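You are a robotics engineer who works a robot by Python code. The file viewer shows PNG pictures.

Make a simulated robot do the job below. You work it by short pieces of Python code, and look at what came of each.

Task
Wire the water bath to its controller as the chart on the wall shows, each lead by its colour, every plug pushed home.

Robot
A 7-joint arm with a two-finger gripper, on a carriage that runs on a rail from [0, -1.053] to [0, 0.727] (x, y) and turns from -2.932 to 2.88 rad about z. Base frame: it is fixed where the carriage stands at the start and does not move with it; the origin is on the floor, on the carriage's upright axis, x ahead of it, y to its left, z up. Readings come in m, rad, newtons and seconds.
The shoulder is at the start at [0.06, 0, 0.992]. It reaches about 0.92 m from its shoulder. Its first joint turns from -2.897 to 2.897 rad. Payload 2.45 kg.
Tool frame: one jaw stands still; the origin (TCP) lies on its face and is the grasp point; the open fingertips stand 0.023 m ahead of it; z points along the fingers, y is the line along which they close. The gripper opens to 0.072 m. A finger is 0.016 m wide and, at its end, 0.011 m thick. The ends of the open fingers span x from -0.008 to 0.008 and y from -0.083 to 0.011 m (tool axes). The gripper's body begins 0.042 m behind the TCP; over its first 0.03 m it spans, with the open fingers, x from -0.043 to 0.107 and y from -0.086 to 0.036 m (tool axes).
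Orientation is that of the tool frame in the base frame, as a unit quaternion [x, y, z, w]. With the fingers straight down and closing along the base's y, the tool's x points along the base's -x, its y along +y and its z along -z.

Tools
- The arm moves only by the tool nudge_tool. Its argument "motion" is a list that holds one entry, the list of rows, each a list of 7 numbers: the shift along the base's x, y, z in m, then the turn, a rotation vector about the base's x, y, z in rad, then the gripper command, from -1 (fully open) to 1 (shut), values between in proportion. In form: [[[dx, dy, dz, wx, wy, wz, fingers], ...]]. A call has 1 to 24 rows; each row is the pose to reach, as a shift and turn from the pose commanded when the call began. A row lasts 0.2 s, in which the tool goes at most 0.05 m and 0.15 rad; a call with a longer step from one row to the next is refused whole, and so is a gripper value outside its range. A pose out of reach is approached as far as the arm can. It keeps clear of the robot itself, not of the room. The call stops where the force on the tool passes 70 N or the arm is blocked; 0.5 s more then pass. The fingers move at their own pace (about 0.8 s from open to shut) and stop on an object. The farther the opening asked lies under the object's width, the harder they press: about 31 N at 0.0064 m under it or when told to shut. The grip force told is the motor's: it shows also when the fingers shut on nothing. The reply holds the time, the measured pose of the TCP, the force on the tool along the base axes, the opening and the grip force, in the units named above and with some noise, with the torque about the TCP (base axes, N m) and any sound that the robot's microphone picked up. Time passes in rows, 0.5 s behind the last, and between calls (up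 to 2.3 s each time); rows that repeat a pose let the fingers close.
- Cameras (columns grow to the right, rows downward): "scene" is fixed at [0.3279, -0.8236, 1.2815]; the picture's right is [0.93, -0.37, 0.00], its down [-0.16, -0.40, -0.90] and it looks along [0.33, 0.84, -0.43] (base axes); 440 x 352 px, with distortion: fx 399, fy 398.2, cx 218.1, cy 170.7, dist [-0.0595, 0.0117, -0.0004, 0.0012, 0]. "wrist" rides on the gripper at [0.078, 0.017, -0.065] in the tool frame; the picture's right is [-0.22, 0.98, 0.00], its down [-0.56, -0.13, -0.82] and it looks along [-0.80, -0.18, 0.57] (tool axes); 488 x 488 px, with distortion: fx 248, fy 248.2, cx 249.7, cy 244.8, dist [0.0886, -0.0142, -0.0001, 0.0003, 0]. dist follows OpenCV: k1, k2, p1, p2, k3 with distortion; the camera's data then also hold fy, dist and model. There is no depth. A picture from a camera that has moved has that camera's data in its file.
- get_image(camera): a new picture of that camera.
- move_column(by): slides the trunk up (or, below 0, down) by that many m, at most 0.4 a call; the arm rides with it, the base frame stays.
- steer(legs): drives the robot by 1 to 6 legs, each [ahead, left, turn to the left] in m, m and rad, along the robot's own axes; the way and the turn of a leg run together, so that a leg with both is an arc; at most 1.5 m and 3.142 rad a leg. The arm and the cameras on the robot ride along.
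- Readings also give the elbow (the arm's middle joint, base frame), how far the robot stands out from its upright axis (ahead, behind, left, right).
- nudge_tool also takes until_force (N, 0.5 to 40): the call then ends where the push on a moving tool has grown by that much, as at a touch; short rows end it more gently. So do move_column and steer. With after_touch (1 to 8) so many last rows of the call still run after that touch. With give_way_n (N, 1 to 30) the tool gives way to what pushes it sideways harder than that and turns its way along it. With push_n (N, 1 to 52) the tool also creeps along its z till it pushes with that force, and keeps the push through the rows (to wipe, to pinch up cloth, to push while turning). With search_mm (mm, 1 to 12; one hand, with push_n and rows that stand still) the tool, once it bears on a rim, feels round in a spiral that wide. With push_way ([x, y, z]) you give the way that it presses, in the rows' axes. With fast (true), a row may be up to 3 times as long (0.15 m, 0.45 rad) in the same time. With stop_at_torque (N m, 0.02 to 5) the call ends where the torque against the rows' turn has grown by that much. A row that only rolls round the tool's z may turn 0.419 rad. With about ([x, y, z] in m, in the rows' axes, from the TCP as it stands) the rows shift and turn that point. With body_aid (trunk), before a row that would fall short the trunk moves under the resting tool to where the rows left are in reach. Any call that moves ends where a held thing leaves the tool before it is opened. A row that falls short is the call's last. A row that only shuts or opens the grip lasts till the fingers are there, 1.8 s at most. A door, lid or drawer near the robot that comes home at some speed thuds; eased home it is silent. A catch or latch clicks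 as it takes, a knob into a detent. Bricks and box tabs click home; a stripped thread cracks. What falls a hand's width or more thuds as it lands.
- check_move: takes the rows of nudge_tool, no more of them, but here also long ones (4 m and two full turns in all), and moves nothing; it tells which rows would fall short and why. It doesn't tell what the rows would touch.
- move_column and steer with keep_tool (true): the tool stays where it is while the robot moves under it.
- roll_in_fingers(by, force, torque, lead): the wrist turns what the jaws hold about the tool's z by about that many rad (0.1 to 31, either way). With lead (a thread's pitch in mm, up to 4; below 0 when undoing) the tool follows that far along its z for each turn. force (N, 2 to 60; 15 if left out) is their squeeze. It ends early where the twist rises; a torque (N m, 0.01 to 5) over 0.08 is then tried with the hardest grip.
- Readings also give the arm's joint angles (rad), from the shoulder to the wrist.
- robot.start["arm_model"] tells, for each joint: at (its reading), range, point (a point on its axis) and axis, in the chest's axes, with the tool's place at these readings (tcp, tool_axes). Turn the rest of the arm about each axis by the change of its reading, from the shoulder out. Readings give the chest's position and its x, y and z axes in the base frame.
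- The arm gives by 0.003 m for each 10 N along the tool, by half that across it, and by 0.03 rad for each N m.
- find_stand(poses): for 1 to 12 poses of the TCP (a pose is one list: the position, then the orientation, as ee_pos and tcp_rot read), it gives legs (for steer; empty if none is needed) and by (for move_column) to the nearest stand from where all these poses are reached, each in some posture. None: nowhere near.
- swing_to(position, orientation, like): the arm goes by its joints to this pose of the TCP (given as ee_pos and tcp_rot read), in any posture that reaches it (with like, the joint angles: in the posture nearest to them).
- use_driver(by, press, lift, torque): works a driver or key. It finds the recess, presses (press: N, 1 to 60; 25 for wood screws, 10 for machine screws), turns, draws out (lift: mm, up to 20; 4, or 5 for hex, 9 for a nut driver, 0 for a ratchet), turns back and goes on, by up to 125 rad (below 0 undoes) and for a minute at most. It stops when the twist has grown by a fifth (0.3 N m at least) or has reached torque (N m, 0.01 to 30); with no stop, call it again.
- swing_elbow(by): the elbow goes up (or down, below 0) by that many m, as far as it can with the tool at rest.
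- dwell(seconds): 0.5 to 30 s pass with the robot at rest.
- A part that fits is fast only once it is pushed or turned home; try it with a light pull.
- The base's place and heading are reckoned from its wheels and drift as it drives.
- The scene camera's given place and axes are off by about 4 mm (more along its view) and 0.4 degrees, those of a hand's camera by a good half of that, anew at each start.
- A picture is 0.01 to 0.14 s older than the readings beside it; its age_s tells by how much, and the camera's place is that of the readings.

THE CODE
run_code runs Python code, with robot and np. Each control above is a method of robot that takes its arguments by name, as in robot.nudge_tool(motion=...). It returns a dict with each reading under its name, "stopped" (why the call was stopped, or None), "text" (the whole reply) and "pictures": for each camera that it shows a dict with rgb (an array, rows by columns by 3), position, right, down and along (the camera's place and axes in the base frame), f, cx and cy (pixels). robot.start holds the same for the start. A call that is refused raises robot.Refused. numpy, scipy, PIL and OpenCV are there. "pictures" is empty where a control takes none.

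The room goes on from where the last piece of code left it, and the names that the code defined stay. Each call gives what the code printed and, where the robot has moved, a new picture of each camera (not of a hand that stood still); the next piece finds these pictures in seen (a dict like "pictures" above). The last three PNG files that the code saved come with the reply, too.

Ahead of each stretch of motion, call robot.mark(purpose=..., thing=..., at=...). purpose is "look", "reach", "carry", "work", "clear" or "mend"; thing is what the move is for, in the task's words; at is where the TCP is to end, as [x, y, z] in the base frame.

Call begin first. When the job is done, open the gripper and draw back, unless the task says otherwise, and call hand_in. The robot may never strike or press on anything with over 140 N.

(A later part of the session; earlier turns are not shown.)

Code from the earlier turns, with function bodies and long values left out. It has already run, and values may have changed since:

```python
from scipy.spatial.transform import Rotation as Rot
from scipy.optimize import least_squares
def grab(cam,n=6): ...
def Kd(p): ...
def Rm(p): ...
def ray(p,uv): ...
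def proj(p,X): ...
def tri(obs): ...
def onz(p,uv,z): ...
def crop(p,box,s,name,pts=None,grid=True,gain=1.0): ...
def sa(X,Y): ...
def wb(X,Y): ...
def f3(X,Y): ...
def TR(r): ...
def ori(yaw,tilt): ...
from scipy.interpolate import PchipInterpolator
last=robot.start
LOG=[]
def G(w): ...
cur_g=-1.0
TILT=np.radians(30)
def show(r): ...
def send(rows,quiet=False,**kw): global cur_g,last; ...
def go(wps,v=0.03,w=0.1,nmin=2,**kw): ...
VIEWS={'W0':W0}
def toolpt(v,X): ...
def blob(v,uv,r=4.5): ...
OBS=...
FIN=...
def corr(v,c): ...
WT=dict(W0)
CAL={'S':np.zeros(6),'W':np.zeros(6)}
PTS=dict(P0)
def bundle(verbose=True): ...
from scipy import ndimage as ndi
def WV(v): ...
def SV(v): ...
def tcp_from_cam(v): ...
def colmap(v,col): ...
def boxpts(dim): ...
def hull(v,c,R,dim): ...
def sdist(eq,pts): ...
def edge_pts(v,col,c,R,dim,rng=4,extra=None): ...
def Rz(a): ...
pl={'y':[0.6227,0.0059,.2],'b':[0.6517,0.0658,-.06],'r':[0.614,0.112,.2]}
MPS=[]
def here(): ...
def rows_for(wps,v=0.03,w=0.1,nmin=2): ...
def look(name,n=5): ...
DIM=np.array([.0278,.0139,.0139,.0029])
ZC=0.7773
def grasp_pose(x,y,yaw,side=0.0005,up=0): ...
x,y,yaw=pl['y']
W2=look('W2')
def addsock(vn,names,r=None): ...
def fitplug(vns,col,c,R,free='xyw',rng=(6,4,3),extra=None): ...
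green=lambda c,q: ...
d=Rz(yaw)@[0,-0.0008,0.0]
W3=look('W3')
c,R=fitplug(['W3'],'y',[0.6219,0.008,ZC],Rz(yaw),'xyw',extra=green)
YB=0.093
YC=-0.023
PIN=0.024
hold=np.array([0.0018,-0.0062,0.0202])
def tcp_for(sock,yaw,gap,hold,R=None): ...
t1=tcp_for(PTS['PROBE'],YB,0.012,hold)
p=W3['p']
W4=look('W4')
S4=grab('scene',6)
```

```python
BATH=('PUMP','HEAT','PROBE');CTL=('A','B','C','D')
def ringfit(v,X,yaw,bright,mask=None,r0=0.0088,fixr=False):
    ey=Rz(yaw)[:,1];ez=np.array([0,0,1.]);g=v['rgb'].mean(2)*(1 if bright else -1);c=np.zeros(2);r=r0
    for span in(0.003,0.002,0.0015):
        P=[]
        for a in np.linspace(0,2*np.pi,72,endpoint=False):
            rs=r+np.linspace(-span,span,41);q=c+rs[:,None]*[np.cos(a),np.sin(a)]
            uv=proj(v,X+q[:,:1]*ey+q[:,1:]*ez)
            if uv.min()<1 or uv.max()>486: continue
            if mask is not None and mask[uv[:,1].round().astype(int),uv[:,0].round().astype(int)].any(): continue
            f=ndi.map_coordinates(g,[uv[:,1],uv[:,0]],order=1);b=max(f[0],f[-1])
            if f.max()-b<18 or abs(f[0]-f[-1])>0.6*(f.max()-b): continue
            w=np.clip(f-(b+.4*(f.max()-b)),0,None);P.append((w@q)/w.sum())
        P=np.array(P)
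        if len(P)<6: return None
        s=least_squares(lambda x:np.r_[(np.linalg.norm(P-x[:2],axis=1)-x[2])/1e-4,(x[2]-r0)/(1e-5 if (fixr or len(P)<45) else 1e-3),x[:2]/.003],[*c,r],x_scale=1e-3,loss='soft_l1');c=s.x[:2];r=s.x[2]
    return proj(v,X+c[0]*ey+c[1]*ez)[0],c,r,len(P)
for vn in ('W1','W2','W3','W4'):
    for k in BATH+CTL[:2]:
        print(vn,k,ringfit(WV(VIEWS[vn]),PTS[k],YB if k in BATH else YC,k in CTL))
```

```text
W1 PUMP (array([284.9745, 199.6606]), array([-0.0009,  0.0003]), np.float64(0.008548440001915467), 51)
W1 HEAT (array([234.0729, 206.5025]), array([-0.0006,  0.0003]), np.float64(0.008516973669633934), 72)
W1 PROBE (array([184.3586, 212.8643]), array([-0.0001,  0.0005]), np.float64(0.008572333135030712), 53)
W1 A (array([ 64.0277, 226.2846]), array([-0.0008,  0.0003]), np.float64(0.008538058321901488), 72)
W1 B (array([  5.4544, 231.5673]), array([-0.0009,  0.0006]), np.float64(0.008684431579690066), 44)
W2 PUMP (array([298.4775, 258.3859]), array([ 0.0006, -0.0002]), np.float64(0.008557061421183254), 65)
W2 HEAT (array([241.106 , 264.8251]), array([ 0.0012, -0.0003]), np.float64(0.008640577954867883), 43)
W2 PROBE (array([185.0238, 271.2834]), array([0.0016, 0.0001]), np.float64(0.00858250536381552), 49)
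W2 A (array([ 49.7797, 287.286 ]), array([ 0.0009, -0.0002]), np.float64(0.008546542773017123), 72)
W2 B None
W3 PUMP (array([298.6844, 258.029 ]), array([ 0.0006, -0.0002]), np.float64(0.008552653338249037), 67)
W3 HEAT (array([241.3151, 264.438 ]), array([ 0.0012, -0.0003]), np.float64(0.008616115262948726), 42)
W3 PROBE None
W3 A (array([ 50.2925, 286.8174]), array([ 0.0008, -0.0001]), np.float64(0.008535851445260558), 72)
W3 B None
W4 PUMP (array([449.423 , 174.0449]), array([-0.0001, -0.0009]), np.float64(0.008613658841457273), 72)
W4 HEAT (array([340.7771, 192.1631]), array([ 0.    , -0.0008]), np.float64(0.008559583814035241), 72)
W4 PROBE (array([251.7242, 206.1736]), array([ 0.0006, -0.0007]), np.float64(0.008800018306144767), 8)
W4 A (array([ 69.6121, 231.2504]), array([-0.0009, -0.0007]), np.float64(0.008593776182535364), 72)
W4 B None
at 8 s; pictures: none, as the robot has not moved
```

```python
OBS=[o for o in OBS if not(o[0] in('W1','W2') and o[1] in BATH+CTL)]
def addrings(vn,names=BATH+CTL,minn=25):
    v=WV(VIEWS[vn])
    global OBS
    OBS=[o for o in OBS if not(o[0]==vn and o[1] in names)]
    for k in names:
        uv=proj(v,PTS[k])[0]
        if (PTS[k]-v['position'])@v['along']<0.05 or uv.min()<-10 or uv.max()>498: continue
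        f=ringfit(v,PTS[k],YB if k in BATH else YC,k in CTL,r0=.00855)
        if f is None or f[3]<minn or abs(f[2]-.00855)>.0004: continue
        OBS.append((vn,k,f[0],.15 if f[3]>60 else .3 if f[3]>35 else .6));print(vn,k,f[0],f[1]*1000,f[3])
for vn in('W1','W2','W4'): addrings(vn,minn=8 if vn=='W4' else 25)
DV={}
def bundle(verbose=True):
    global YB,YC
    names=sorted({o[1] for o in OBS}); vs=sorted({o[0] for o in OBS if o[0][0]=='W'})
    ix={n:i for i,n in enumerate(names)}
    def un(x): return x[:6],x[6:12],x[12:15],x[15:15+6*len(vs)].reshape(-1,6),x[15+6*len(vs):].reshape(-1,3)
    byv={}
    for o in OBS: byv.setdefault(o[0],[]).append(o)
    ib=[ix[k] for k in BATH];ic=[ix[k] for k in CTL]
    def res(x,det=False):
        cs,cw,e,dv,X=un(x);r=[cs/np.array([.003,.003,.006,.005,.005,.005]),cw/np.array([.0018,.0018,.003,.003,.003,.003]),(e-[.0005,0,0])/[.0005,.0006,.0005],(dv/np.array([.0006]*3+[.0015]*3)).ravel()];D=[]
        r+=[np.diff(X[ib],2,axis=0).ravel()/5e-5,np.diff(X[ic],2,axis=0).ravel()/5e-5,np.diff(X[ib+ic,2])/1.5e-4]
        for vn,os in byv.items():
            v=corr(VIEWS[vn],cs) if vn[0]=='S' else corr(VIEWS[vn],cw+dv[vs.index(vn)])
            d=proj(v,X[[ix[o[1]] for o in os]])-np.array([o[2] for o in os])
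            r.append((d/np.array([o[3] for o in os])[:,None]).ravel())
            if det: D+= [(vn,o[1],np.round(dd,1)) for o,dd in zip(os,d) if np.abs(dd).max()>1.5*o[3]]
        v=corr(WT,cw)
        d=proj(v,[np.array(f[0])+[np.sign(f[0][0])*e[2],f[1]*e[0],e[1]] for f in FIN])-np.array([f[2] for f in FIN]);r.append(d.ravel()/.6)
        if det: print(D)
        return np.concatenate(r)
    x0=np.r_[CAL['S'],CAL['W'],.001,0,0,np.concatenate([DV.get(v,np.zeros(6)) for v in vs]),np.concatenate([PTS[n] for n in names])]
    s=least_squares(res,x0,x_scale=1e-3,loss='soft_l1',f_scale=2,max_nfev=40)
    cs,cw,e,dv,X=un(s.x);CAL['S']=cs;CAL['W']=cw
    for n in names: PTS[n]=X[ix[n]].copy()
    for n,d in zip(vs,dv): DV[n]=d
    d=PTS['PUMP']-PTS['PROBE'];YB=np.arctan2(-d[0],d[1]);sb=np.linalg.norm(d)/2
    d=PTS['A']-PTS['D'];YC=np.arctan2(-d[0],d[1]);sc=np.linalg.norm(d)/3
    if verbose:
        res(s.x,True);print('S',cs,'W',cw,'e',e,'YB',YB,'YC',YC,sb,sc)
        for n in vs: print(n,DV[n]*1000)
        for n in BATH+CTL+('ctl_bl','bath_br'): print(n,PTS[n])
bundle()
def sock_in_view(vn,k):
    # socket position in the view's own (reported) frame
    a=corr(VIEWS[vn],CAL['W']+DV[vn]);b=WV(VIEWS[vn])
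    return b['position']+Rm(b).T@(Rm(a)@(PTS[k]-a['position']))
def held(vn,col,h0=None):
    v=VIEWS[vn];h0=np.array([0.0018,-0.0062,0.0202]) if h0 is None else h0
    Rp=v['R']@ori(0,TILT).as_matrix().T
    def ex(c,q): return q[0]<242.5
    c,R=fitplug([vn],col,v['p']+v['R']@h0,Rp,'xyzp',rng=(3,2.5),extra=ex)
    print('in tool',v['R'].T@(c-v['p']),'rel rot',Rot.from_matrix(Rp.T@R).as_rotvec())
    return c,R
c3,R3=held('W3','y');c,R=held('W4','y')
sk=sock_in_view('W4','PROBE');print(sk,'socket in plug axes',R.T@(sk-c), 'nominal',Rz(YB).T@(sk-(W4['p']+W4['R']@hold)))
crop(W4,(190,140,280,240),10,'a.png',hull(WV(W4),c,R,DIM)[0],gain=1.3)
```

```text
W1 PUMP [284.9746 199.6606] [-0.911   0.3482] 51
W1 HEAT [234.0729 206.5025] [-0.5575  0.3447] 72
W1 PROBE [184.3587 212.8643] [-0.0851  0.5162] 53
W1 A [ 64.0277 226.2846] [-0.7534  0.3238] 72
W1 B [  5.6043 231.569 ] [-0.8197  0.6536] 45
W2 PUMP [298.4775 258.3859] [ 0.6215 -0.1802] 65
W2 HEAT [240.9806 264.8377] [ 1.1301 -0.2711] 43
W2 PROBE [185.0241 271.2835] [1.5585 0.1369] 49
W2 A [ 49.7797 287.286 ] [ 0.9003 -0.1679] 72
W4 PUMP [449.423  174.0449] [-0.0576 -0.8683] 72
W4 HEAT [340.7771 192.1631] [ 0.004 -0.845] 72
W4 PROBE [251.4911 206.5929] [ 0.4788 -0.4839] 9
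W4 A [ 69.6121 231.2504] [-0.8567 -0.6787] 72
[]
S [ 0.0034  0.0027  0.0005  0.0043 -0.0081 -0.002 ] W [ 0.0016  0.001   0.0016  0.0009 -0.0009 -0.0017] e [ 0.001  -0.0001 -0.0004] YB 0.09251992024799566 YC -0.0232421246474713 0.049925002733816545 0.04996645008004985
W0 [ 0.0658  0.0938  0.042   0.4663 -0.2478 -0.0251]
W1 [ 0.4543 -0.436  -0.0713 -0.6704 -0.4507  0.0499]
W2 [-0.7138  0.14   -0.2381  0.2453  1.1029  0.0803]
W4 [ 0.2451  0.2934  0.0881  0.1941 -0.3801 -0.398 ]
PUMP [0.7249 0.0551 0.8097]
HEAT [0.7296 0.0053 0.8097]
PROBE [ 0.7342 -0.0444  0.8097]
A [ 0.7408 -0.1611  0.8097]
B [ 0.7396 -0.2111  0.8097]
C [ 0.7384 -0.261   0.8098]
D [ 0.7373 -0.311   0.8098]
ctl_bl [ 0.7445 -0.1281  0.7704]
bath_br [ 0.7392 -0.088   0.7722]
['W3'] y [0.6236 0.0092 0.7767] [-0.0011 -0.005   0.1954] rms 0.67 [42]
in tool [ 0.0006 -0.0065  0.0216] rel rot [-0.     -0.0005  0.    ]
['W4'] y [ 0.7001 -0.0498  0.8088] [-0.0037  0.0148  0.0932] rms 0.45 [42]
in tool [ 0.0014 -0.0062  0.0211] rel rot [ 0.      0.0081 -0.    ]
[ 0.734  -0.0446  0.8094] socket in plug axes [0.0343 0.002  0.0011] nominal [ 0.0351  0.0021 -0.    ]
at 8 s; pictures: a.png
```

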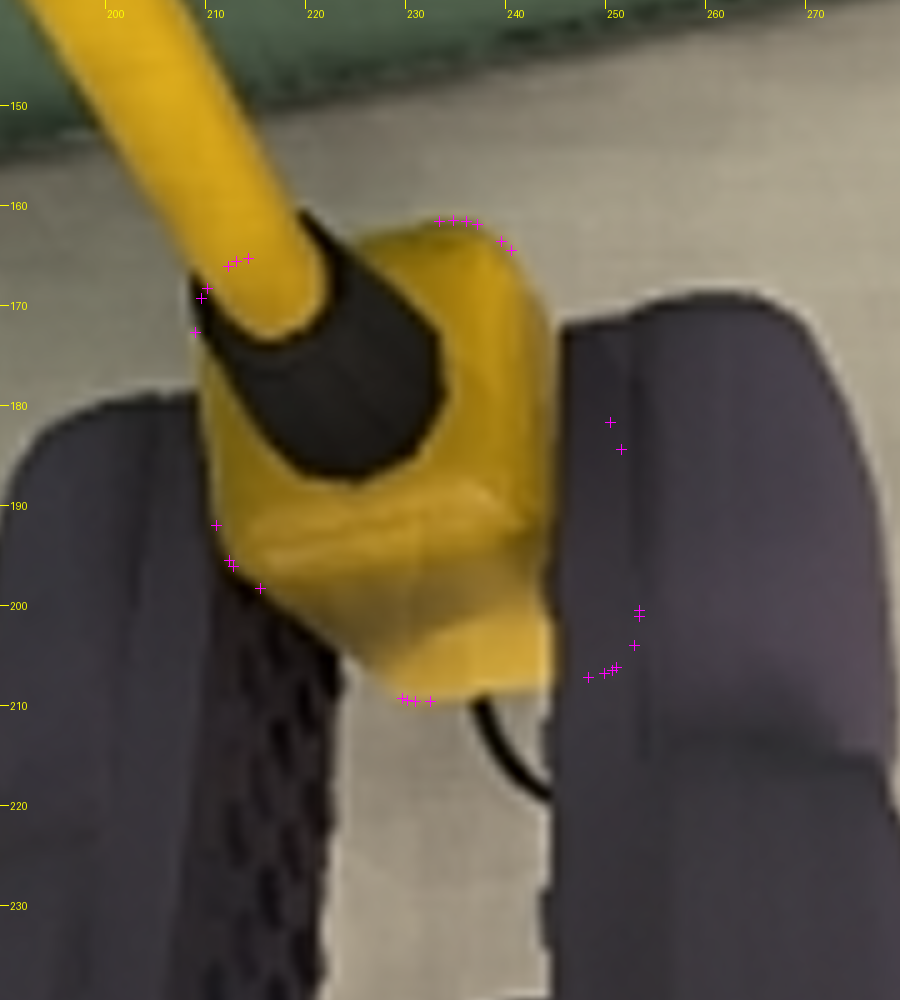

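```python
def ins_rows(yaw,lat,up,dist,rv=(0,0,0),first=0.005,step=0.003):
    ds=[first/2,first]+list(np.arange(first+step,dist,step))+[dist]
    rows=[]
    for i,d in enumerate(ds):
        f=0.6 if i==0 else 1
        rows.append([*(Rz(yaw)@[d,lat*f,up*f]),*(np.array(rv)*f),1])
    return rows
robot.mark(purpose='work',thing='yellow lead, plug into PROBE',at=(W4['p']+Rz(YB)@[.0205,.002,.0007]).tolist())
r=send(ins_rows(YB,.002,.0007,.024),until_force=8)
W5=look('W5');S5=grab('scene',6);print(Rz(YB).T@(W5['p']-W4['p']))
crop(W5,(130,110,440,290),4.5,'a.png',gain=1.2)
crop(S5,(200,140,290,230),10,'b.png',gain=1.2)
```

```text
t: 9.3
ee_pos: [0.701, -0.04, 0.8288]
tcp_rot: [-0.045, 0.965, 0.01, 0.257]
wrist_force: [0.4, -1.3, 1.1]
torque: [-0.01, -0.03, -0.02]
width: 0.0126
gripper_force: 30.1
joint angles: [0.183, 0.866, 0.145, 1.658, -0.113, 0.129, -0.166]
elbow: [0.3858, -0.0516, 1.2251]
joints allow a turn about the tool's z of: [4.538, -3.84]
trunk travel left (down, up): [-0.475, 0.115]
robot x, y, heading: [-0.0032, 0.001, 0.001]
stands out: [0.721, 0.228, 0.937, 1.263]
chest position: [0.0011, 0.0011, 0.9917]
chest axes: [[1.0, 0.0, 0.0], [0.0, 1.0, 0.0], [0.0, 0.0, 1.0]]
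stopped in row 6: the force on the tool changed by as much as was asked; the commanded pose now lies on the row's line, as far along as the tool got
[0.0116 0.004  0.0016]
at 9 s; pictures: scene, wrist, a.png, b.png
```

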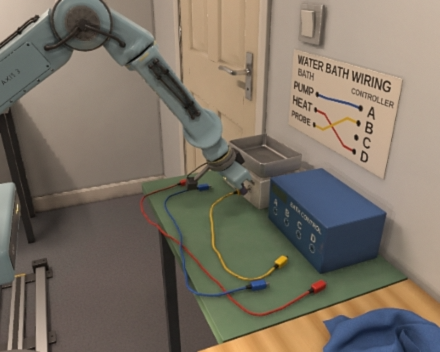

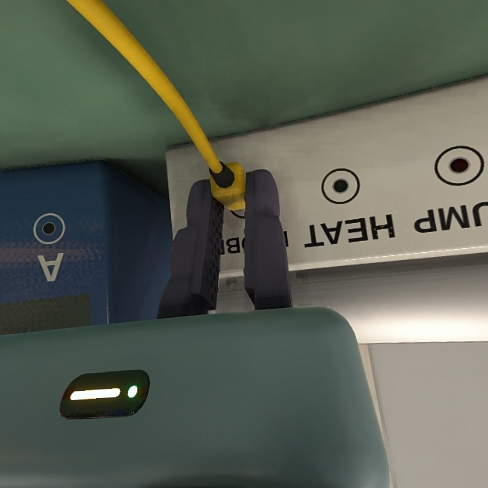

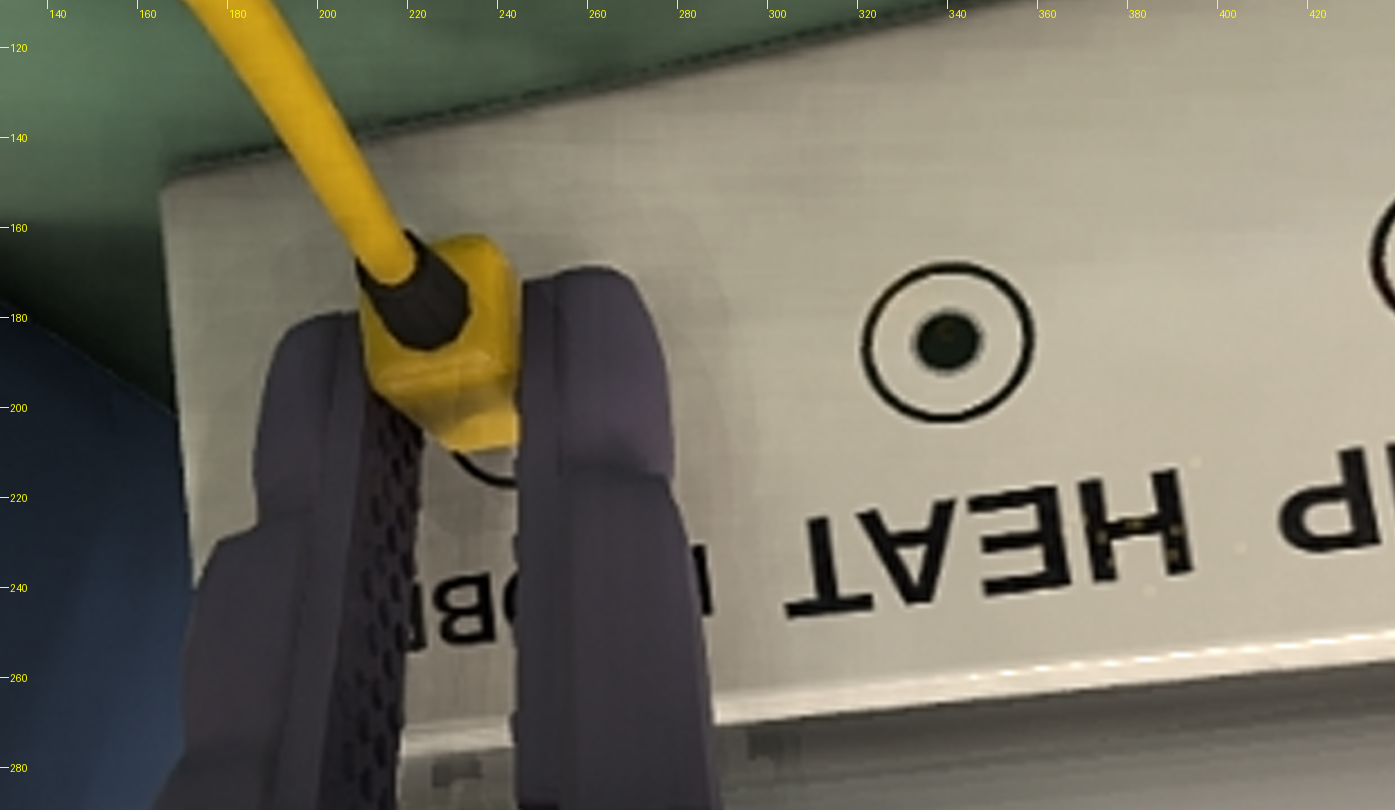

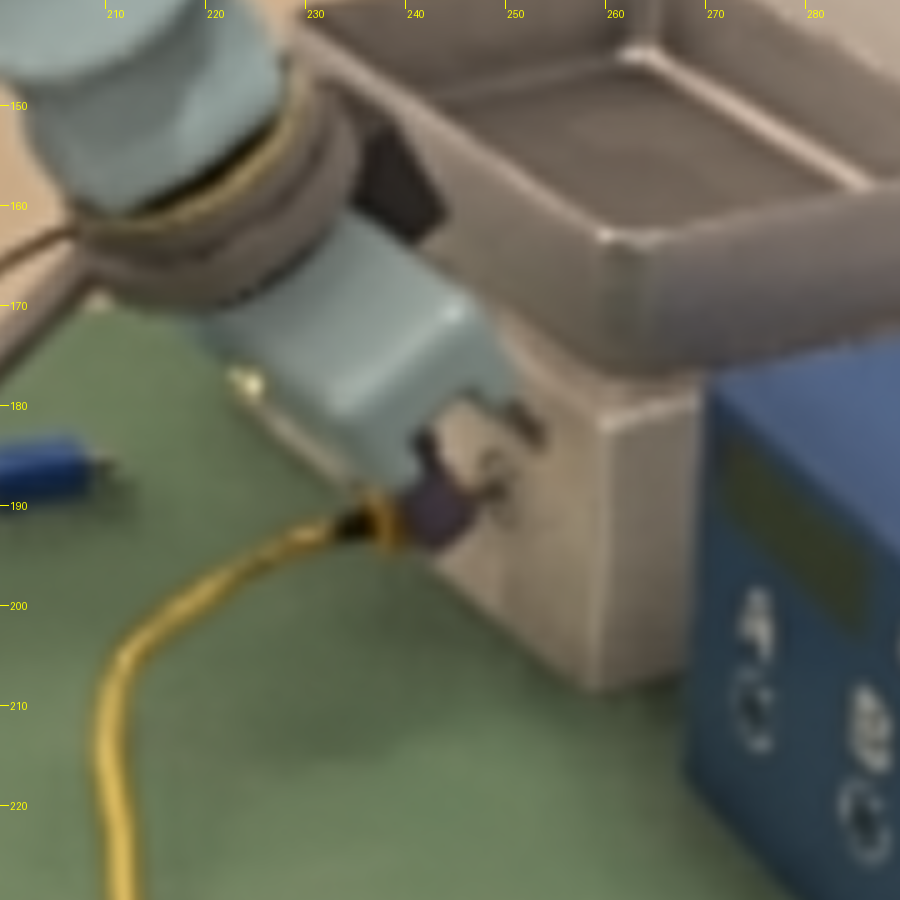

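```python
def offset(vn,k,col,names=None,dobundle=True):
    addrings(vn,minn=8); bundle(False)
    c,R=held(vn,col); sk=sock_in_view(vn,k); yaw=YB if k in BATH else YC
    tip=c+R@[PIN,0,0]
    o=Rz(yaw).T@(sk-tip)
    print('socket from tip (ahead,left,up) mm',o*1000,' face gap',(Rz(yaw).T@(sk-c))[0]*1000-13.9,'plug rpy rel',Rot.from_matrix(Rz(yaw).T@R).as_rotvec(),'DV',DV[vn]*1000)
    return o,c,R
o,c,R=offset('W5','PROBE','y')
crop(S5,(232,178,262,200),36,'b.png',proj(SV(S5),[c+R@[t,0,0] for t in(-.014,0,.014,.024)]+[PTS['PROBE']]),gain=1.4)
print(np.array(MPS)*1000)
```

```text
W5 PUMP [458.2191 165.3163] [1.2072 1.1914] 69
W5 HEAT [339.7735 185.768 ] [1.4724 1.1   ] 72
W5 PROBE [243.7715 201.3419] [1.6632 0.9492] 12
W5 A [ 48.7867 228.1382] [1.8496 0.7716] 72
['W5'] y [ 0.7119 -0.0449  0.8103] [-0.0028 -0.0035  0.0928] rms 0.62 [43]
in tool [ 0.001  -0.0064  0.0216] rel rot [-0.     -0.0068 -0.    ]
socket from tip (ahead,left,up) mm [-1.4133  0.0434  0.2476]  face gap 8.686511854804065 plug rpy rel [-0.0028 -0.0035  0.0007] DV [-1.1358 -0.4492 -0.0691 -0.2716  0.2163  1.1194]
[[ 0.4767  0.2741 -0.3669  0.1883 -0.1928 -1.0865]
 [ 0.474   0.3248 -0.3573 -0.409  -0.1954 -1.2412]
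 [-1.19    1.6233 -1.2315  0.5928 -1.0508  0.9778]
 [ 0.8019 -0.5653  0.3186  1.2012 -0.0948  0.0426]]
at 9 s; pictures: b.png
```

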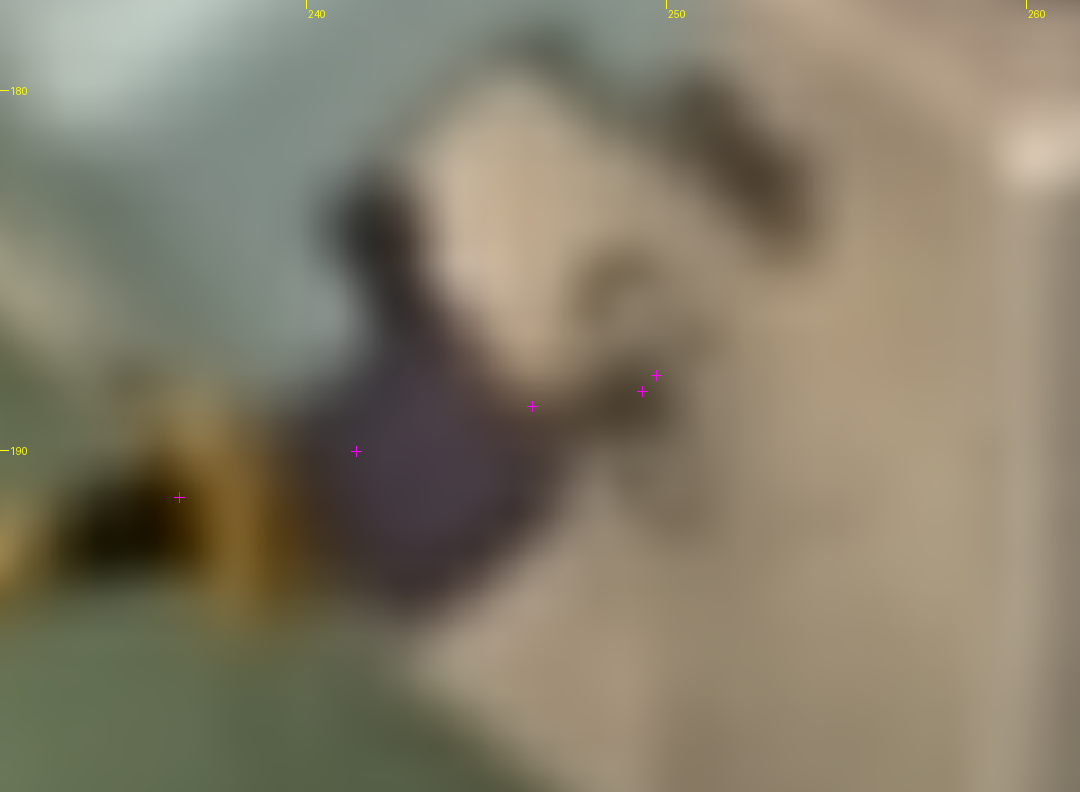

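```python
nB=(Rz(YB)@[1,0,0]).tolist()
r=send([[0,0,0,0,0,0,1]]*6,push_n=16,push_way=nB)
W6=look('W6');S6=grab('scene',6);print(Rz(YB).T@(W6['p']-W5['p']))
o,c,R=offset('W6','PROBE','y')
crop(W6,(130,110,440,290),4.5,'a.png',gain=1.2)
crop(S6,(200,140,290,230),10,'b.png',gain=1.2)
```

```text
t: 10.8
ee_pos: [0.708, -0.0402, 0.8286]
tcp_rot: [-0.044, 0.966, 0.011, 0.253]
wrist_force: [-9.5, 0.3, 0.9]
mean force: [-8.07, -0.08, 1.41]
torque: [-0.01, 0.12, -0.03]
width: 0.0126
gripper_force: 30.9
joint angles: [0.178, 0.88, 0.143, 1.618, -0.122, 0.169, -0.173]
elbow: [0.3946, -0.0562, 1.2211]
joints allow a turn about the tool's z of: [4.538, -3.665]
trunk travel left (down, up): [-0.475, 0.115]
robot x, y, heading: [-0.0032, 0.001, 0.001]
stands out: [0.728, 0.228, 0.937, 1.263]
chest position: [-0.0008, -0.0, 0.9911]
chest axes: [[1.0, 0.0, 0.0006], [0.0, 1.0, 0.0], [-0.0006, 0.0, 1.0]]
[ 0.0073 -0.0006 -0.    ]
W6 PUMP [469.5231 157.9371] [0.4276 0.3827] 49
W6 HEAT [342.4382 180.7253] [0.5325 0.3901] 72
W6 A [ 35.8096 226.4253] [0.9096 0.3657] 72
['W6'] y [ 0.7195 -0.0449  0.8101] [-0.0022 -0.0007  0.0928] rms 0.58 [43]
in tool [ 0.0007 -0.0065  0.0218] rel rot [-0.     -0.0122 -0.    ]
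socket from tip (ahead,left,up) mm [-8.9446  0.2283  0.2151]  face gap 1.1553731147781843 plug rpy rel [-0.0022 -0.0007  0.0003] DV [-0.3968 -0.1612 -0.1185 -0.13    0.4289  0.0592]
at 11 s; pictures: scene, wrist, a.png, b.png
```

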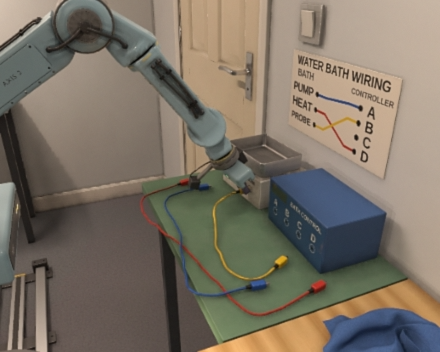

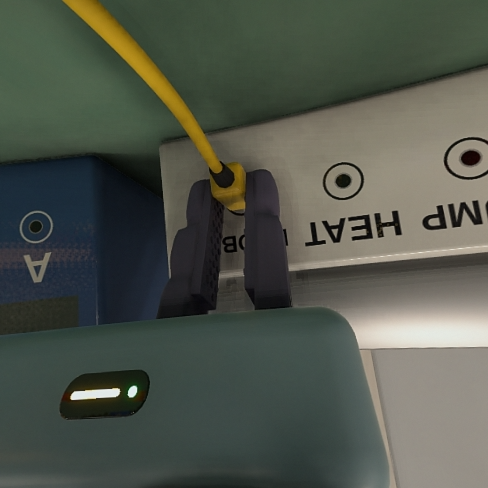

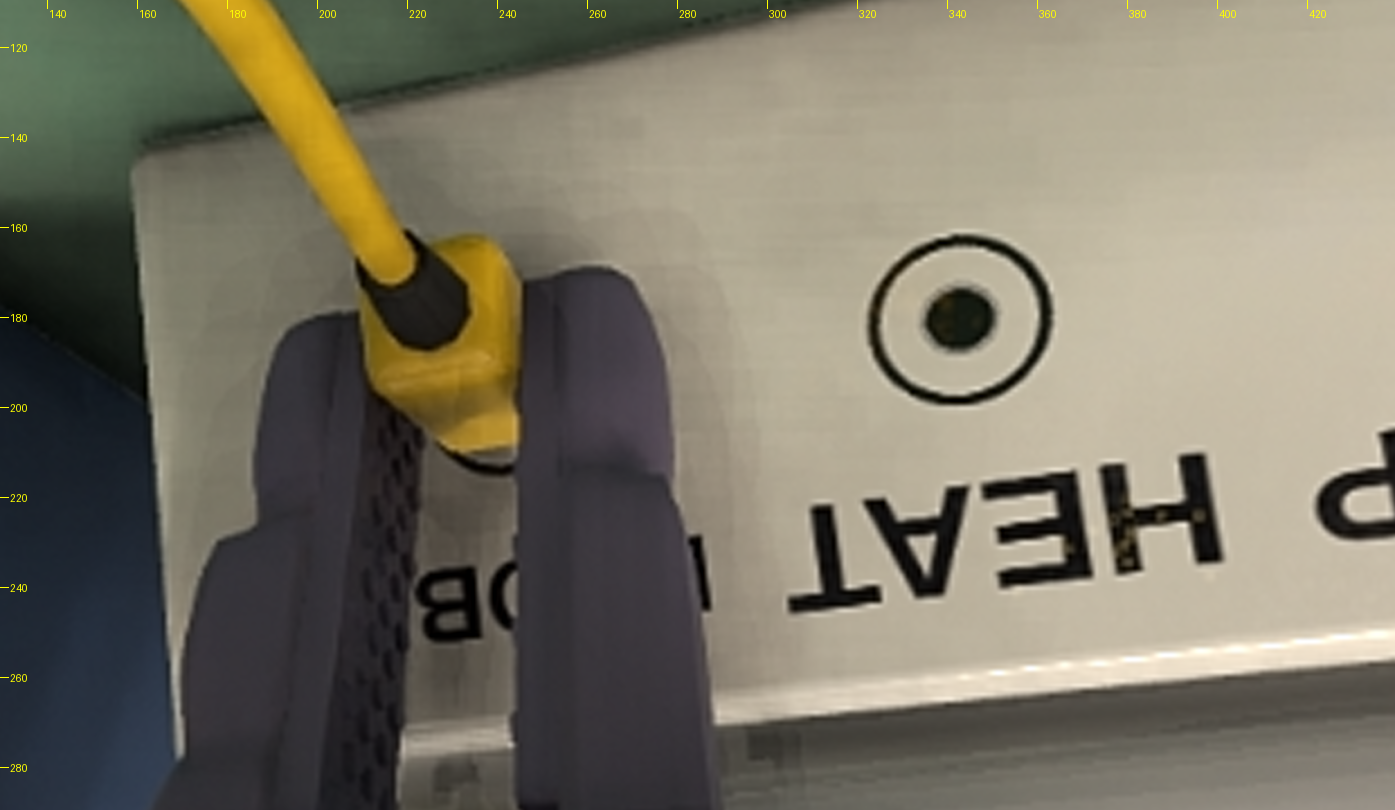

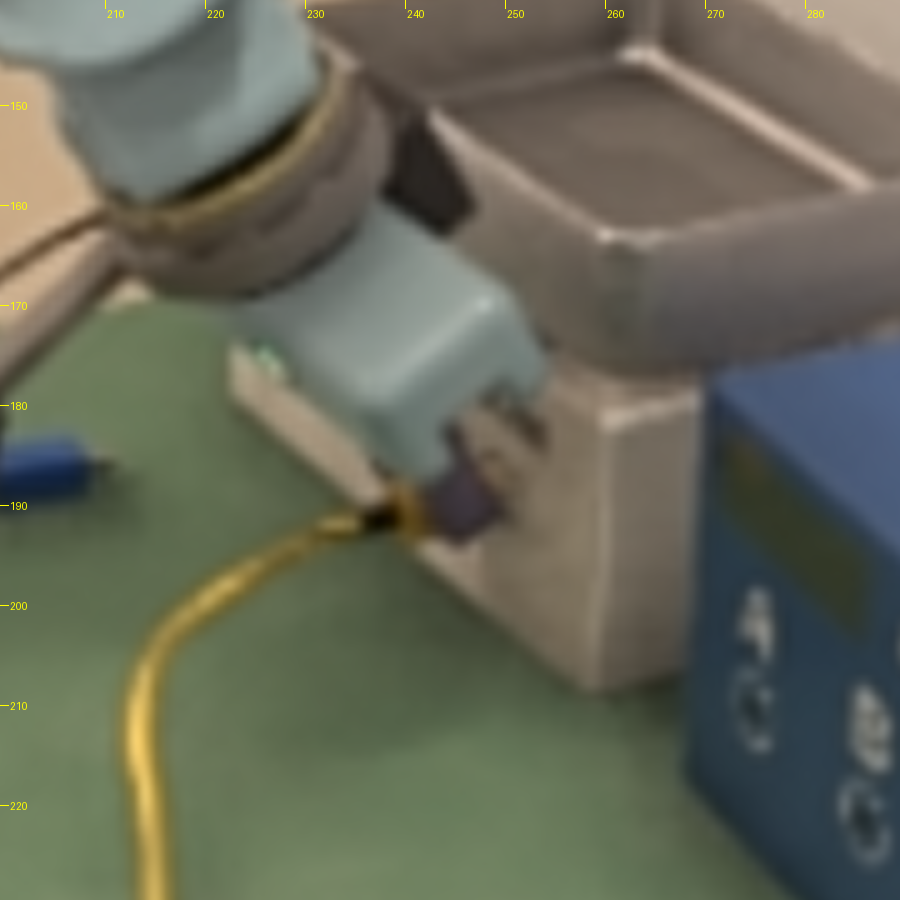

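```python
r=send([[0,0,0,0,0,0,1]]*7,push_n=18,push_way=nB)
W7=look('W7');S7=grab('scene',6);print(Rz(YB).T@(W7['p']-W6['p']))
o,c,R=offset('W7','PROBE','y')
crop(W7,(130,110,440,290),4.5,'a.png',gain=1.2)
crop(S7,(200,140,290,230),10,'b.png',gain=1.2)
```

```text
t: 12.3
ee_pos: [0.7124, -0.0394, 0.8289]
tcp_rot: [-0.044, 0.967, 0.01, 0.25]
wrist_force: [-19.2, 0.1, 2.3]
mean force: [-15.05, 0.23, 1.67]
torque: [0.01, 0.2, -0.1]
width: 0.0126
gripper_force: 30.8
joint angles: [0.175, 0.887, 0.14, 1.602, -0.124, 0.185, -0.175]
elbow: [0.3932, -0.0517, 1.2149]
joints allow a turn about the tool's z of: [4.538, -3.665]
trunk travel left (down, up): [-0.475, 0.115]
robot x, y, heading: [-0.0032, 0.001, 0.001]
stands out: [0.73, 0.228, 0.937, 1.263]
chest position: [-0.0009, 0.0004, 0.9929]
chest axes: [[1.0, 0.0, 0.0012], [0.0, 1.0, 0.0], [-0.0012, 0.0, 1.0]]
heard: snap
[ 0.0016  0.001  -0.0012]
W7 PUMP [473.7064 155.1199] [ 1.5842 -1.1078] 45
W7 HEAT [343.3328 178.922 ] [ 1.4054 -1.1791] 72
W7 PROBE [240.092  196.7571] [ 1.2572 -1.194 ] 8
W7 A [ 31.9768 225.9637] [ 0.372  -1.4752] 72
['W7'] y [ 0.7207 -0.0438  0.8089] [-0.0003  0.0034  0.0886] rms 0.52 [43]
in tool [ 0.0008 -0.0065  0.0218] rel rot [-0.     -0.0132 -0.    ]
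socket from tip (ahead,left,up) mm [-11.2756   0.2432   0.2368]  face gap -1.1759371198013628 plug rpy rel [-0.0003  0.0034 -0.0044] DV [-0.764   0.9363  0.5534  0.7185 -0.2542  1.0336]
at 12 s; pictures: scene, wrist, a.png, b.png
```

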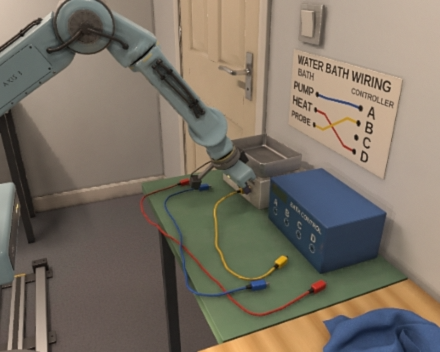

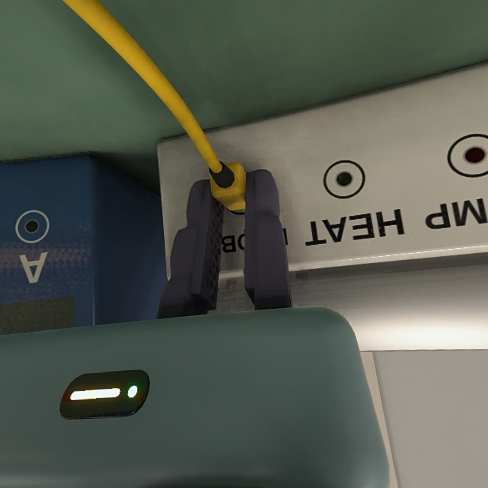

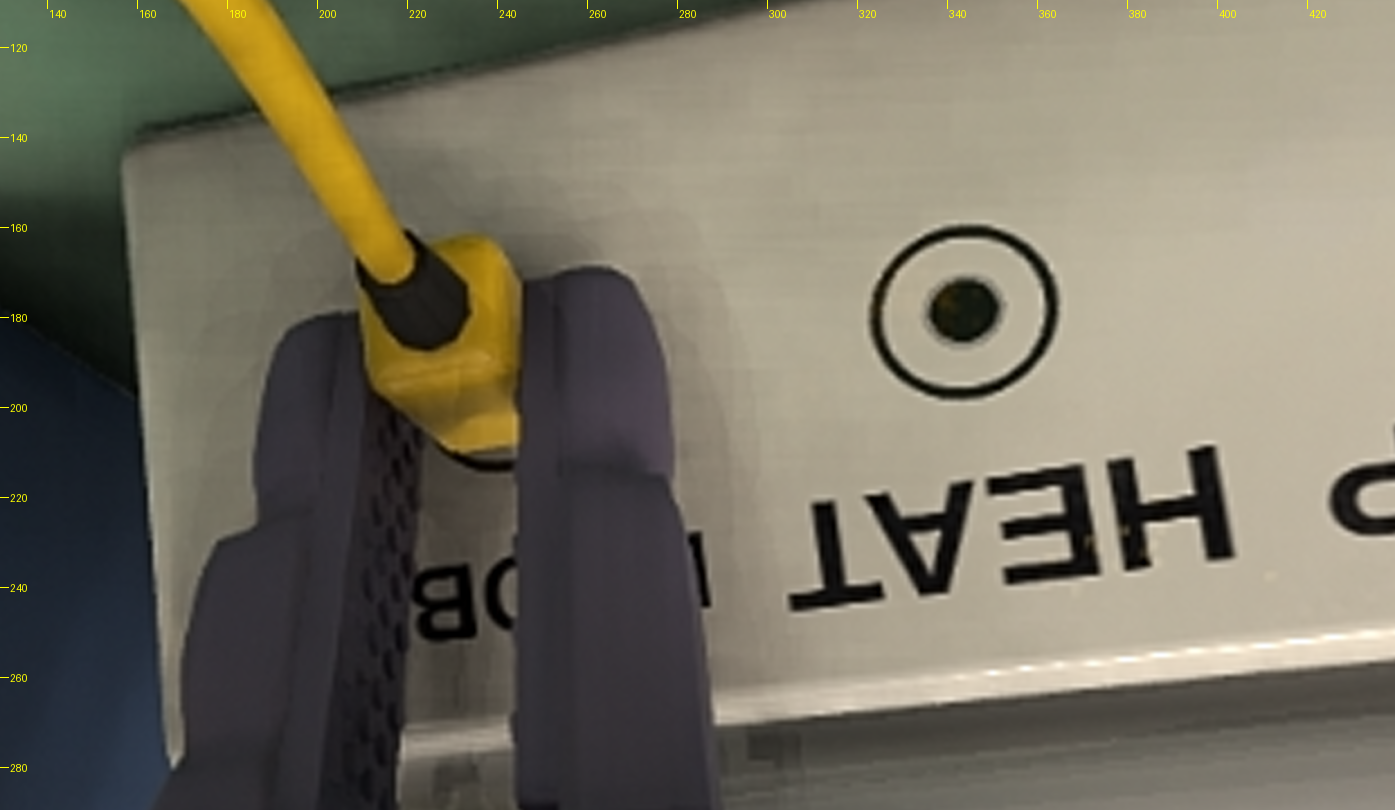

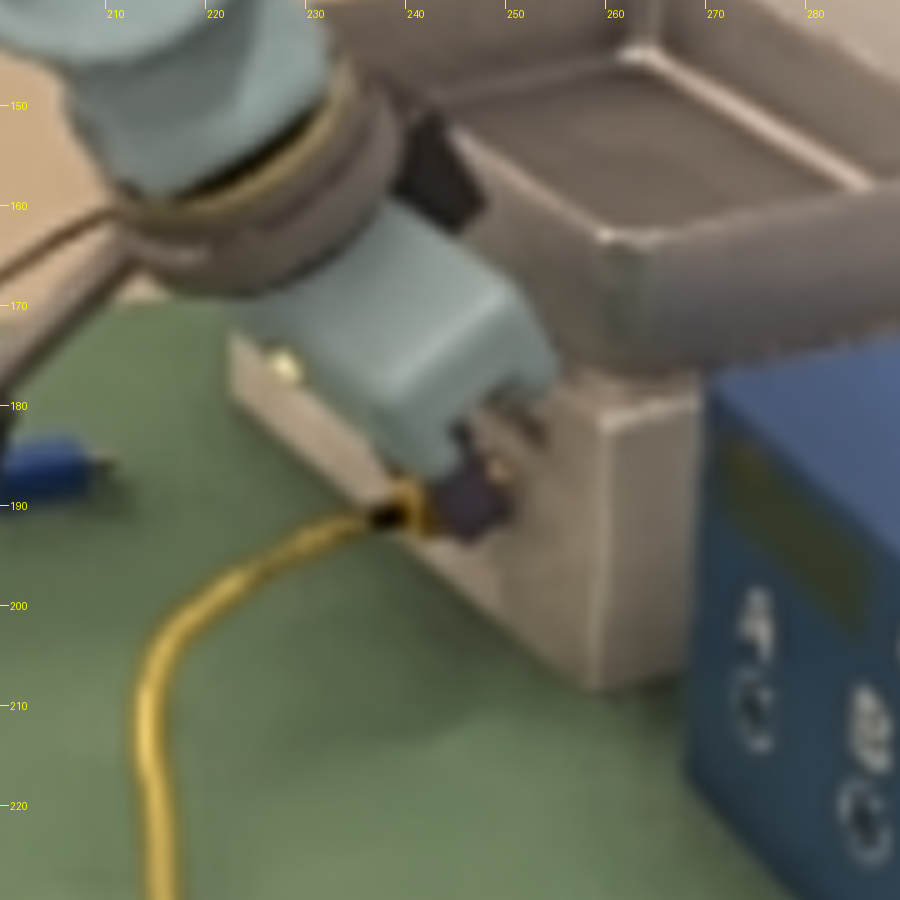

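```python
n=np.array(nB)
r=send([[*(-n*d),0,0,0,1] for d in (.0025,.0046,.0046,.0046)])
W8=look('W8');o,c,R=offset('W8','PROBE','y')
```

```text
t: 13.2
ee_pos: [0.7122, -0.0395, 0.8286]
tcp_rot: [-0.045, 0.966, 0.011, 0.255]
wrist_force: [-6.3, -0.2, 1.7]
mean force: [-6.29, -0.33, 2.57]
torque: [0.0, 0.06, -0.03]
width: 0.0126
gripper_force: 31.3
joint angles: [0.176, 0.883, 0.141, 1.613, -0.12, 0.166, -0.171]
elbow: [0.3937, -0.0545, 1.2243]
joints allow a turn about the tool's z of: [4.538, -3.665]
trunk travel left (down, up): [-0.475, 0.115]
robot x, y, heading: [-0.0032, 0.001, 0.001]
stands out: [0.73, 0.228, 0.937, 1.263]
chest position: [-0.0008, -0.0006, 0.9914]
chest axes: [[1.0, 0.0, 0.0006], [0.0, 1.0, 0.0], [-0.0006, 0.0, 1.0]]
W8 PUMP [473.4542 155.9447] [-0.3691  1.1409] 46
W8 HEAT [343.3442 179.2872] [-0.3179  1.1501] 72
W8 A [ 31.4126 225.565 ] [-0.2331  1.2057] 72
['W8'] y [ 0.7214 -0.0451  0.8108] [-0.0038 -0.006   0.0915] rms 0.54 [43]
in tool [ 0.0008 -0.0065  0.0218] rel rot [-0.     -0.0136 -0.    ]
socket from tip (ahead,left,up) mm [-11.2597   0.2594   0.1534]  face gap -1.160168065982468 plug rpy rel [-0.0038 -0.006  -0.0013] DV [ 0.0959 -0.895   0.0091 -0.6161 -0.2302 -0.1902]
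at 13 s; pictures: scene, wrist
```

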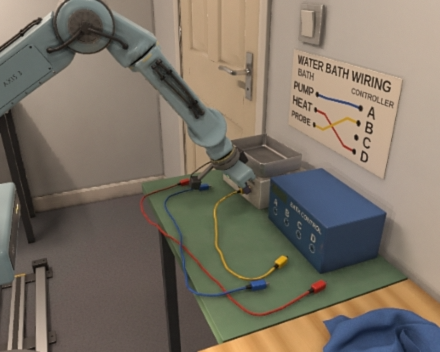

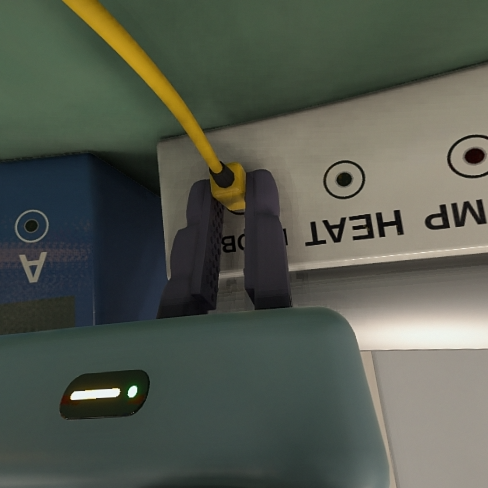

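```python
r=send([[*(-n*d),0,0,0,1] for d in (.002,.0036,.0036,.0036)],quiet=True); print(r.get('mean force'))
W9=look('W9');o,c,R=offset('W9','PROBE','y')
```

```text
t 14.1 pos [0.7121, -0.0395, 0.8285] F [2.4, 0.1, 0.2] T [0.01, -0.04, -0.04] w 0.0126 31.2 stopped None
[2.48, -0.52, 0.2]
W9 PUMP [473.2471 156.3255] [2.4173 0.156 ] 46
W9 HEAT [343.3124 179.4739] [2.4856 0.1809] 72
W9 PROBE [239.9435 196.7143] [2.5968 0.1776] 8
W9 A [ 31.1454 225.4191] [2.6475 0.1695] 72
['W9'] y [ 0.7214 -0.0423  0.8098] [-0.0046 -0.0108  0.0939] rms 0.58 [43]
in tool [ 0.0007 -0.0065  0.0218] rel rot [-0.     -0.0125  0.    ]
socket from tip (ahead,left,up) mm [-11.3744   0.2649   0.1838]  face gap -1.2757976454133004 plug rpy rel [-0.0046 -0.0108  0.0004] DV [-2.1412  0.1212  0.1686  0.0877  1.0129 -0.1574]
at 14 s; pictures: scene, wrist
```

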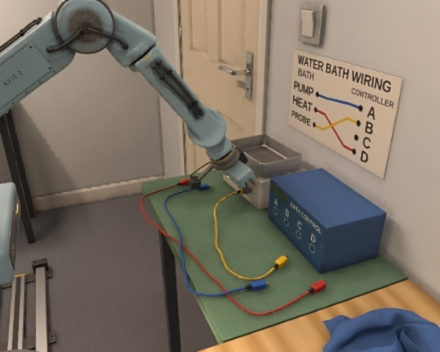

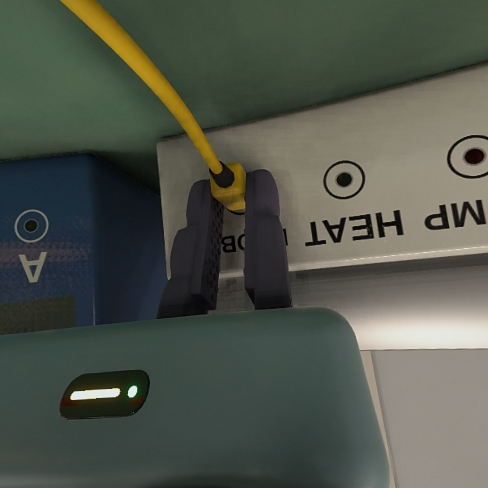

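```python
for vn,d in DV.items(): VIEWS[vn]['dv']=d
def WV(v): return corr(v,CAL['W']+v.get('dv',np.zeros(6)))
def vis_tcp(v):
    a=WV(v);b=corr(WT,CAL['W'])   # camera in world, camera in tool
    Rt=Rm(a).T@Rm(b);return a['position']-Rt@b['position'],Rt
def locate(vn,quiet=False):
    v=VIEWS[vn];v['dv']=np.zeros(6);global OBS
    for it in range(2):
        w=WV(v);ob=[]
        for k in BATH+CTL:
            if k in USED: continue
            uv=proj(w,PTS[k])[0]
            cz=(PTS[k]-w['position'])@w['along']
            if cz<0.05 or cz/np.linalg.norm(PTS[k]-w['position'])<.6 or uv.min()<-10 or uv.max()>498: continue
            f=ringfit(w,PTS[k],YB if k in BATH else YC,k in CTL,r0=.00855)
            if f is None or f[3]<20 or abs(f[2]-.00855)>.0004: continue
            ob.append((vn,k,f[0],.15 if f[3]>60 else .3 if f[3]>35 else .6))
        if not ob: print('no landmarks');break
        def res(d):
            e=(proj(corr(v,CAL['W']+d),[PTS[o[1]] for o in ob])-np.array([o[2] for o in ob]))/np.array([o[3] for o in ob])[:,None]
            return np.r_[e.ravel(),d/np.array([.0009]*3+[.0015]*3)]
        s=least_squares(res,v['dv'],x_scale=1e-3,loss='soft_l1',f_scale=2);v['dv']=s.x
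    OBS=[o for o in OBS if o[0]!=vn]+ob
    if ob: DV[vn]=v['dv'];print(vn,[(o[1],o[3]) for o in ob],'dv',v['dv']*1000,'res',s.fun[:-6].round(1))
    v['p'],v['R']=vis_tcp(v)
USED={'PROBE'}
def look(name,n=5):
    global EST
    d=grab('wrist',n); p,R=tcp_from_cam(d); d['position']=d['position']+0.5*(np.array(last['ee_pos'])-p)
    VIEWS[name]=d; locate(name)
    F=np.array(last.get('mean force') or last['wrist_force'])
    e=d['p']-(F/2800 if np.linalg.norm(F)>2.2 else 0)
    print('tcp',d['p'],'rpy rel',(Rot.from_matrix(d['R'])*ori(0,TILT).inv()).as_euler('xyz'),'vs expected mm',(e-EST[0])*1000,(Rot.from_matrix(d['R']@EST[1].T)).as_rotvec())
    EST=(e,d['R']);return d
for vn in ('W1','W2','W4','W5','W6','W7','W8','W9'): VIEWS[vn]['p'],VIEWS[vn]['R']=vis_tcp(VIEWS[vn]);print(vn,VIEWS[vn]['p'])
EST=(W9['p']-np.array([2.5,0,0])/2800,W9['R'])
def here(): return EST
def send(rows,quiet=True,**kw):
    global last,cur_g,EST
    rows=np.array(rows,float)
    r=robot.nudge_tool(motion=[rows.tolist()],**kw); last=r; cur_g=float(rows[-1,6]); LOG.append(r)
    EST=(EST[0]+rows[-1,:3],Rot.from_rotvec(rows[-1,3:6]).as_matrix()@EST[1])
    skip=('joint','elbow','trunk','robot x','stands','chest','tcp_rot')
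    print(' | '.join(l for l in r['text'].split('\n') if not l.startswith(skip)))
    return r
cb,Rb=fitplug(['W1','W2'],'b',[*pl['b'][:2],ZC],Rz(pl['b'][2]),'xyzw',extra=green)
cr,Rr=fitplug(['W1'],'r',[*pl['r'][:2],cb[2]],Rz(pl['r'][2]),'xyw',extra=green)
cy,Ry=fitplug(['W1','W2'],'y',[*pl['y'][:2],ZC],Rz(pl['y'][2]),'xyzw',extra=green)
```

```text
W1 [0.5899 0.0135 0.8547]
W2 [0.6122 0.0137 0.7957]
W4 [ 0.6906 -0.0431  0.8285]
W5 [ 0.7012 -0.0398  0.829 ]
W6 [ 0.7085 -0.0392  0.8293]
W7 [ 0.7109 -0.0389  0.8293]
W8 [ 0.7107 -0.039   0.8291]
W9 [ 0.7106 -0.039   0.8289]
['W1', 'W2'] b [0.6507 0.0669 0.7773] [ 0.      0.     -0.0568] rms 0.58 [69, 58]
['W1'] r [0.614  0.1135 0.7773] [0.    0.    0.202] rms 0.71 [117]
['W1', 'W2'] y [0.6231 0.0076 0.7771] [0.     0.     0.1938] rms 0.73 [90, 54]
at 14 s; pictures: none, as the robot has not moved
```

```python
ZC=0.7772
def release_rows(yaw,w=0.028):
    # open, taking the fixed jaw off the plug
    return [[0,0,0,0,0,0,G(w)]]
def leave_wps(yaw,w=0.030):
    p=EST[0];R=Rot.from_matrix(EST[1]);M=Rz(yaw)
    return [(p+M@[-.002,.002,.004],R,G(w)),(p+M@[-.016,.003,.028],R,G(w))]
def approach_wps(c,yaw,w=0.030,side=0.0018):
    g=grasp_pose(c[0],c[1],yaw,side);M=Rz(yaw);R=ori(yaw,TILT)
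    return [(g+M@[-.006,.002,.04],R,G(w)),(g+M@[-.001,.001,.012],R,G(w)),(g,R,G(w))]
def rows_for(wps,v=0.03,w=0.1,nmin=2,nmax=24):
    p0,R0=EST; R0=Rot.from_matrix(R0)
    P=[np.zeros(7)];P[0][6]=cur_g
    for p,R,g in wps: P.append(np.r_[np.array(p)-p0,(R*R0.inv()).as_rotvec(),g])
    P=np.array(P);d=np.diff(P,axis=0)
    dl=np.linalg.norm(d[:,:3],axis=1)
    L=np.maximum(np.maximum(dl/v,np.linalg.norm(d[:,3:6],axis=1)/w),np.minimum(np.sqrt(dl/0.012),2.0))
    L=np.maximum(L,1e-3)
    s=np.r_[0,np.cumsum(L)];f=PchipInterpolator(s,P,axis=0)
    n=int(min(nmax,max(nmin,np.ceil(s[-1]*1.1))))
    u=np.arange(1,n+1)/n; e=0.7*u+0.3*(3*u**2-2*u**3)
    rows=f(e*s[-1]); rows[:,6]=np.clip(rows[:,6],-1,1)
    return rows
def release_and_go(yaw,wps,thing,nextthing,v=0.025):
    lw=leave_wps(yaw)
    robot.mark(purpose='clear',thing=thing,at=lw[-1][0].tolist())
    send([[0,0,0,0,0,0,G(0.030)]])
    robot.mark(purpose='reach',thing=nextthing,at=wps[-1][0].tolist())
    rows=rows_for(lw+wps,v=v);print(len(rows));return send(rows)
yb=-0.057
aw=approach_wps(cb,yb)
mid=(np.array([0.668,0.02,0.860]),ori(0.02,TILT),G(.03))
release_and_go(YB,[mid]+aw,'yellow lead, plug in PROBE','blue lead, bath-side plug')
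W10=look('W10');S10=grab('scene',6)
cb2,Rb2=fitplug(['W10'],'b',cb,Rz(yb),'xyw',extra=green);print('in tool',W10['R'].T@(cb2-W10['p']))
crop(W10,(0,100,330,330),4,'a.png',hull(WV(W10),cb2,Rb2,DIM)[0],gain=1.3)
crop(S10,(170,140,300,230),9,'b.png',gain=1.2)
```

```text
t: 14.7 | ee_pos: [0.7091, -0.0395, 0.8292] | wrist_force: [0.2, -0.5, -0.3] | mean force: [1.06, 0.11, 0.06] | torque: [0.0, 0.01, 0.02] | width: 0.0296 | gripper_force: 0.0
12
t: 17.4 | ee_pos: [0.6404, 0.0749, 0.7959] | wrist_force: [-0.7, 0.5, -0.8] | torque: [-0.01, 0.0, -0.01] | width: 0.0296 | gripper_force: 0.1
W10 [('HEAT', 0.15), ('A', 0.15)] dv [-0.4723  0.4013  1.0289 -0.141  -0.7608 -0.5533] res [-0.3  0.3  0.3 -0.3]
tcp [0.6421 0.0743 0.796 ] rpy rel [ 0.0051 -0.002  -0.057 ] vs expected mm [-0.6391 -1.8492  0.2306] [ 0.005  -0.0023 -0.    ]
['W10'] b [0.651  0.067  0.7773] [ 0.      0.     -0.0617] rms 0.45 [51]
in tool [ 0.0013 -0.0069  0.0208]
at 17 s; pictures: scene, wrist, a.png, b.png
```

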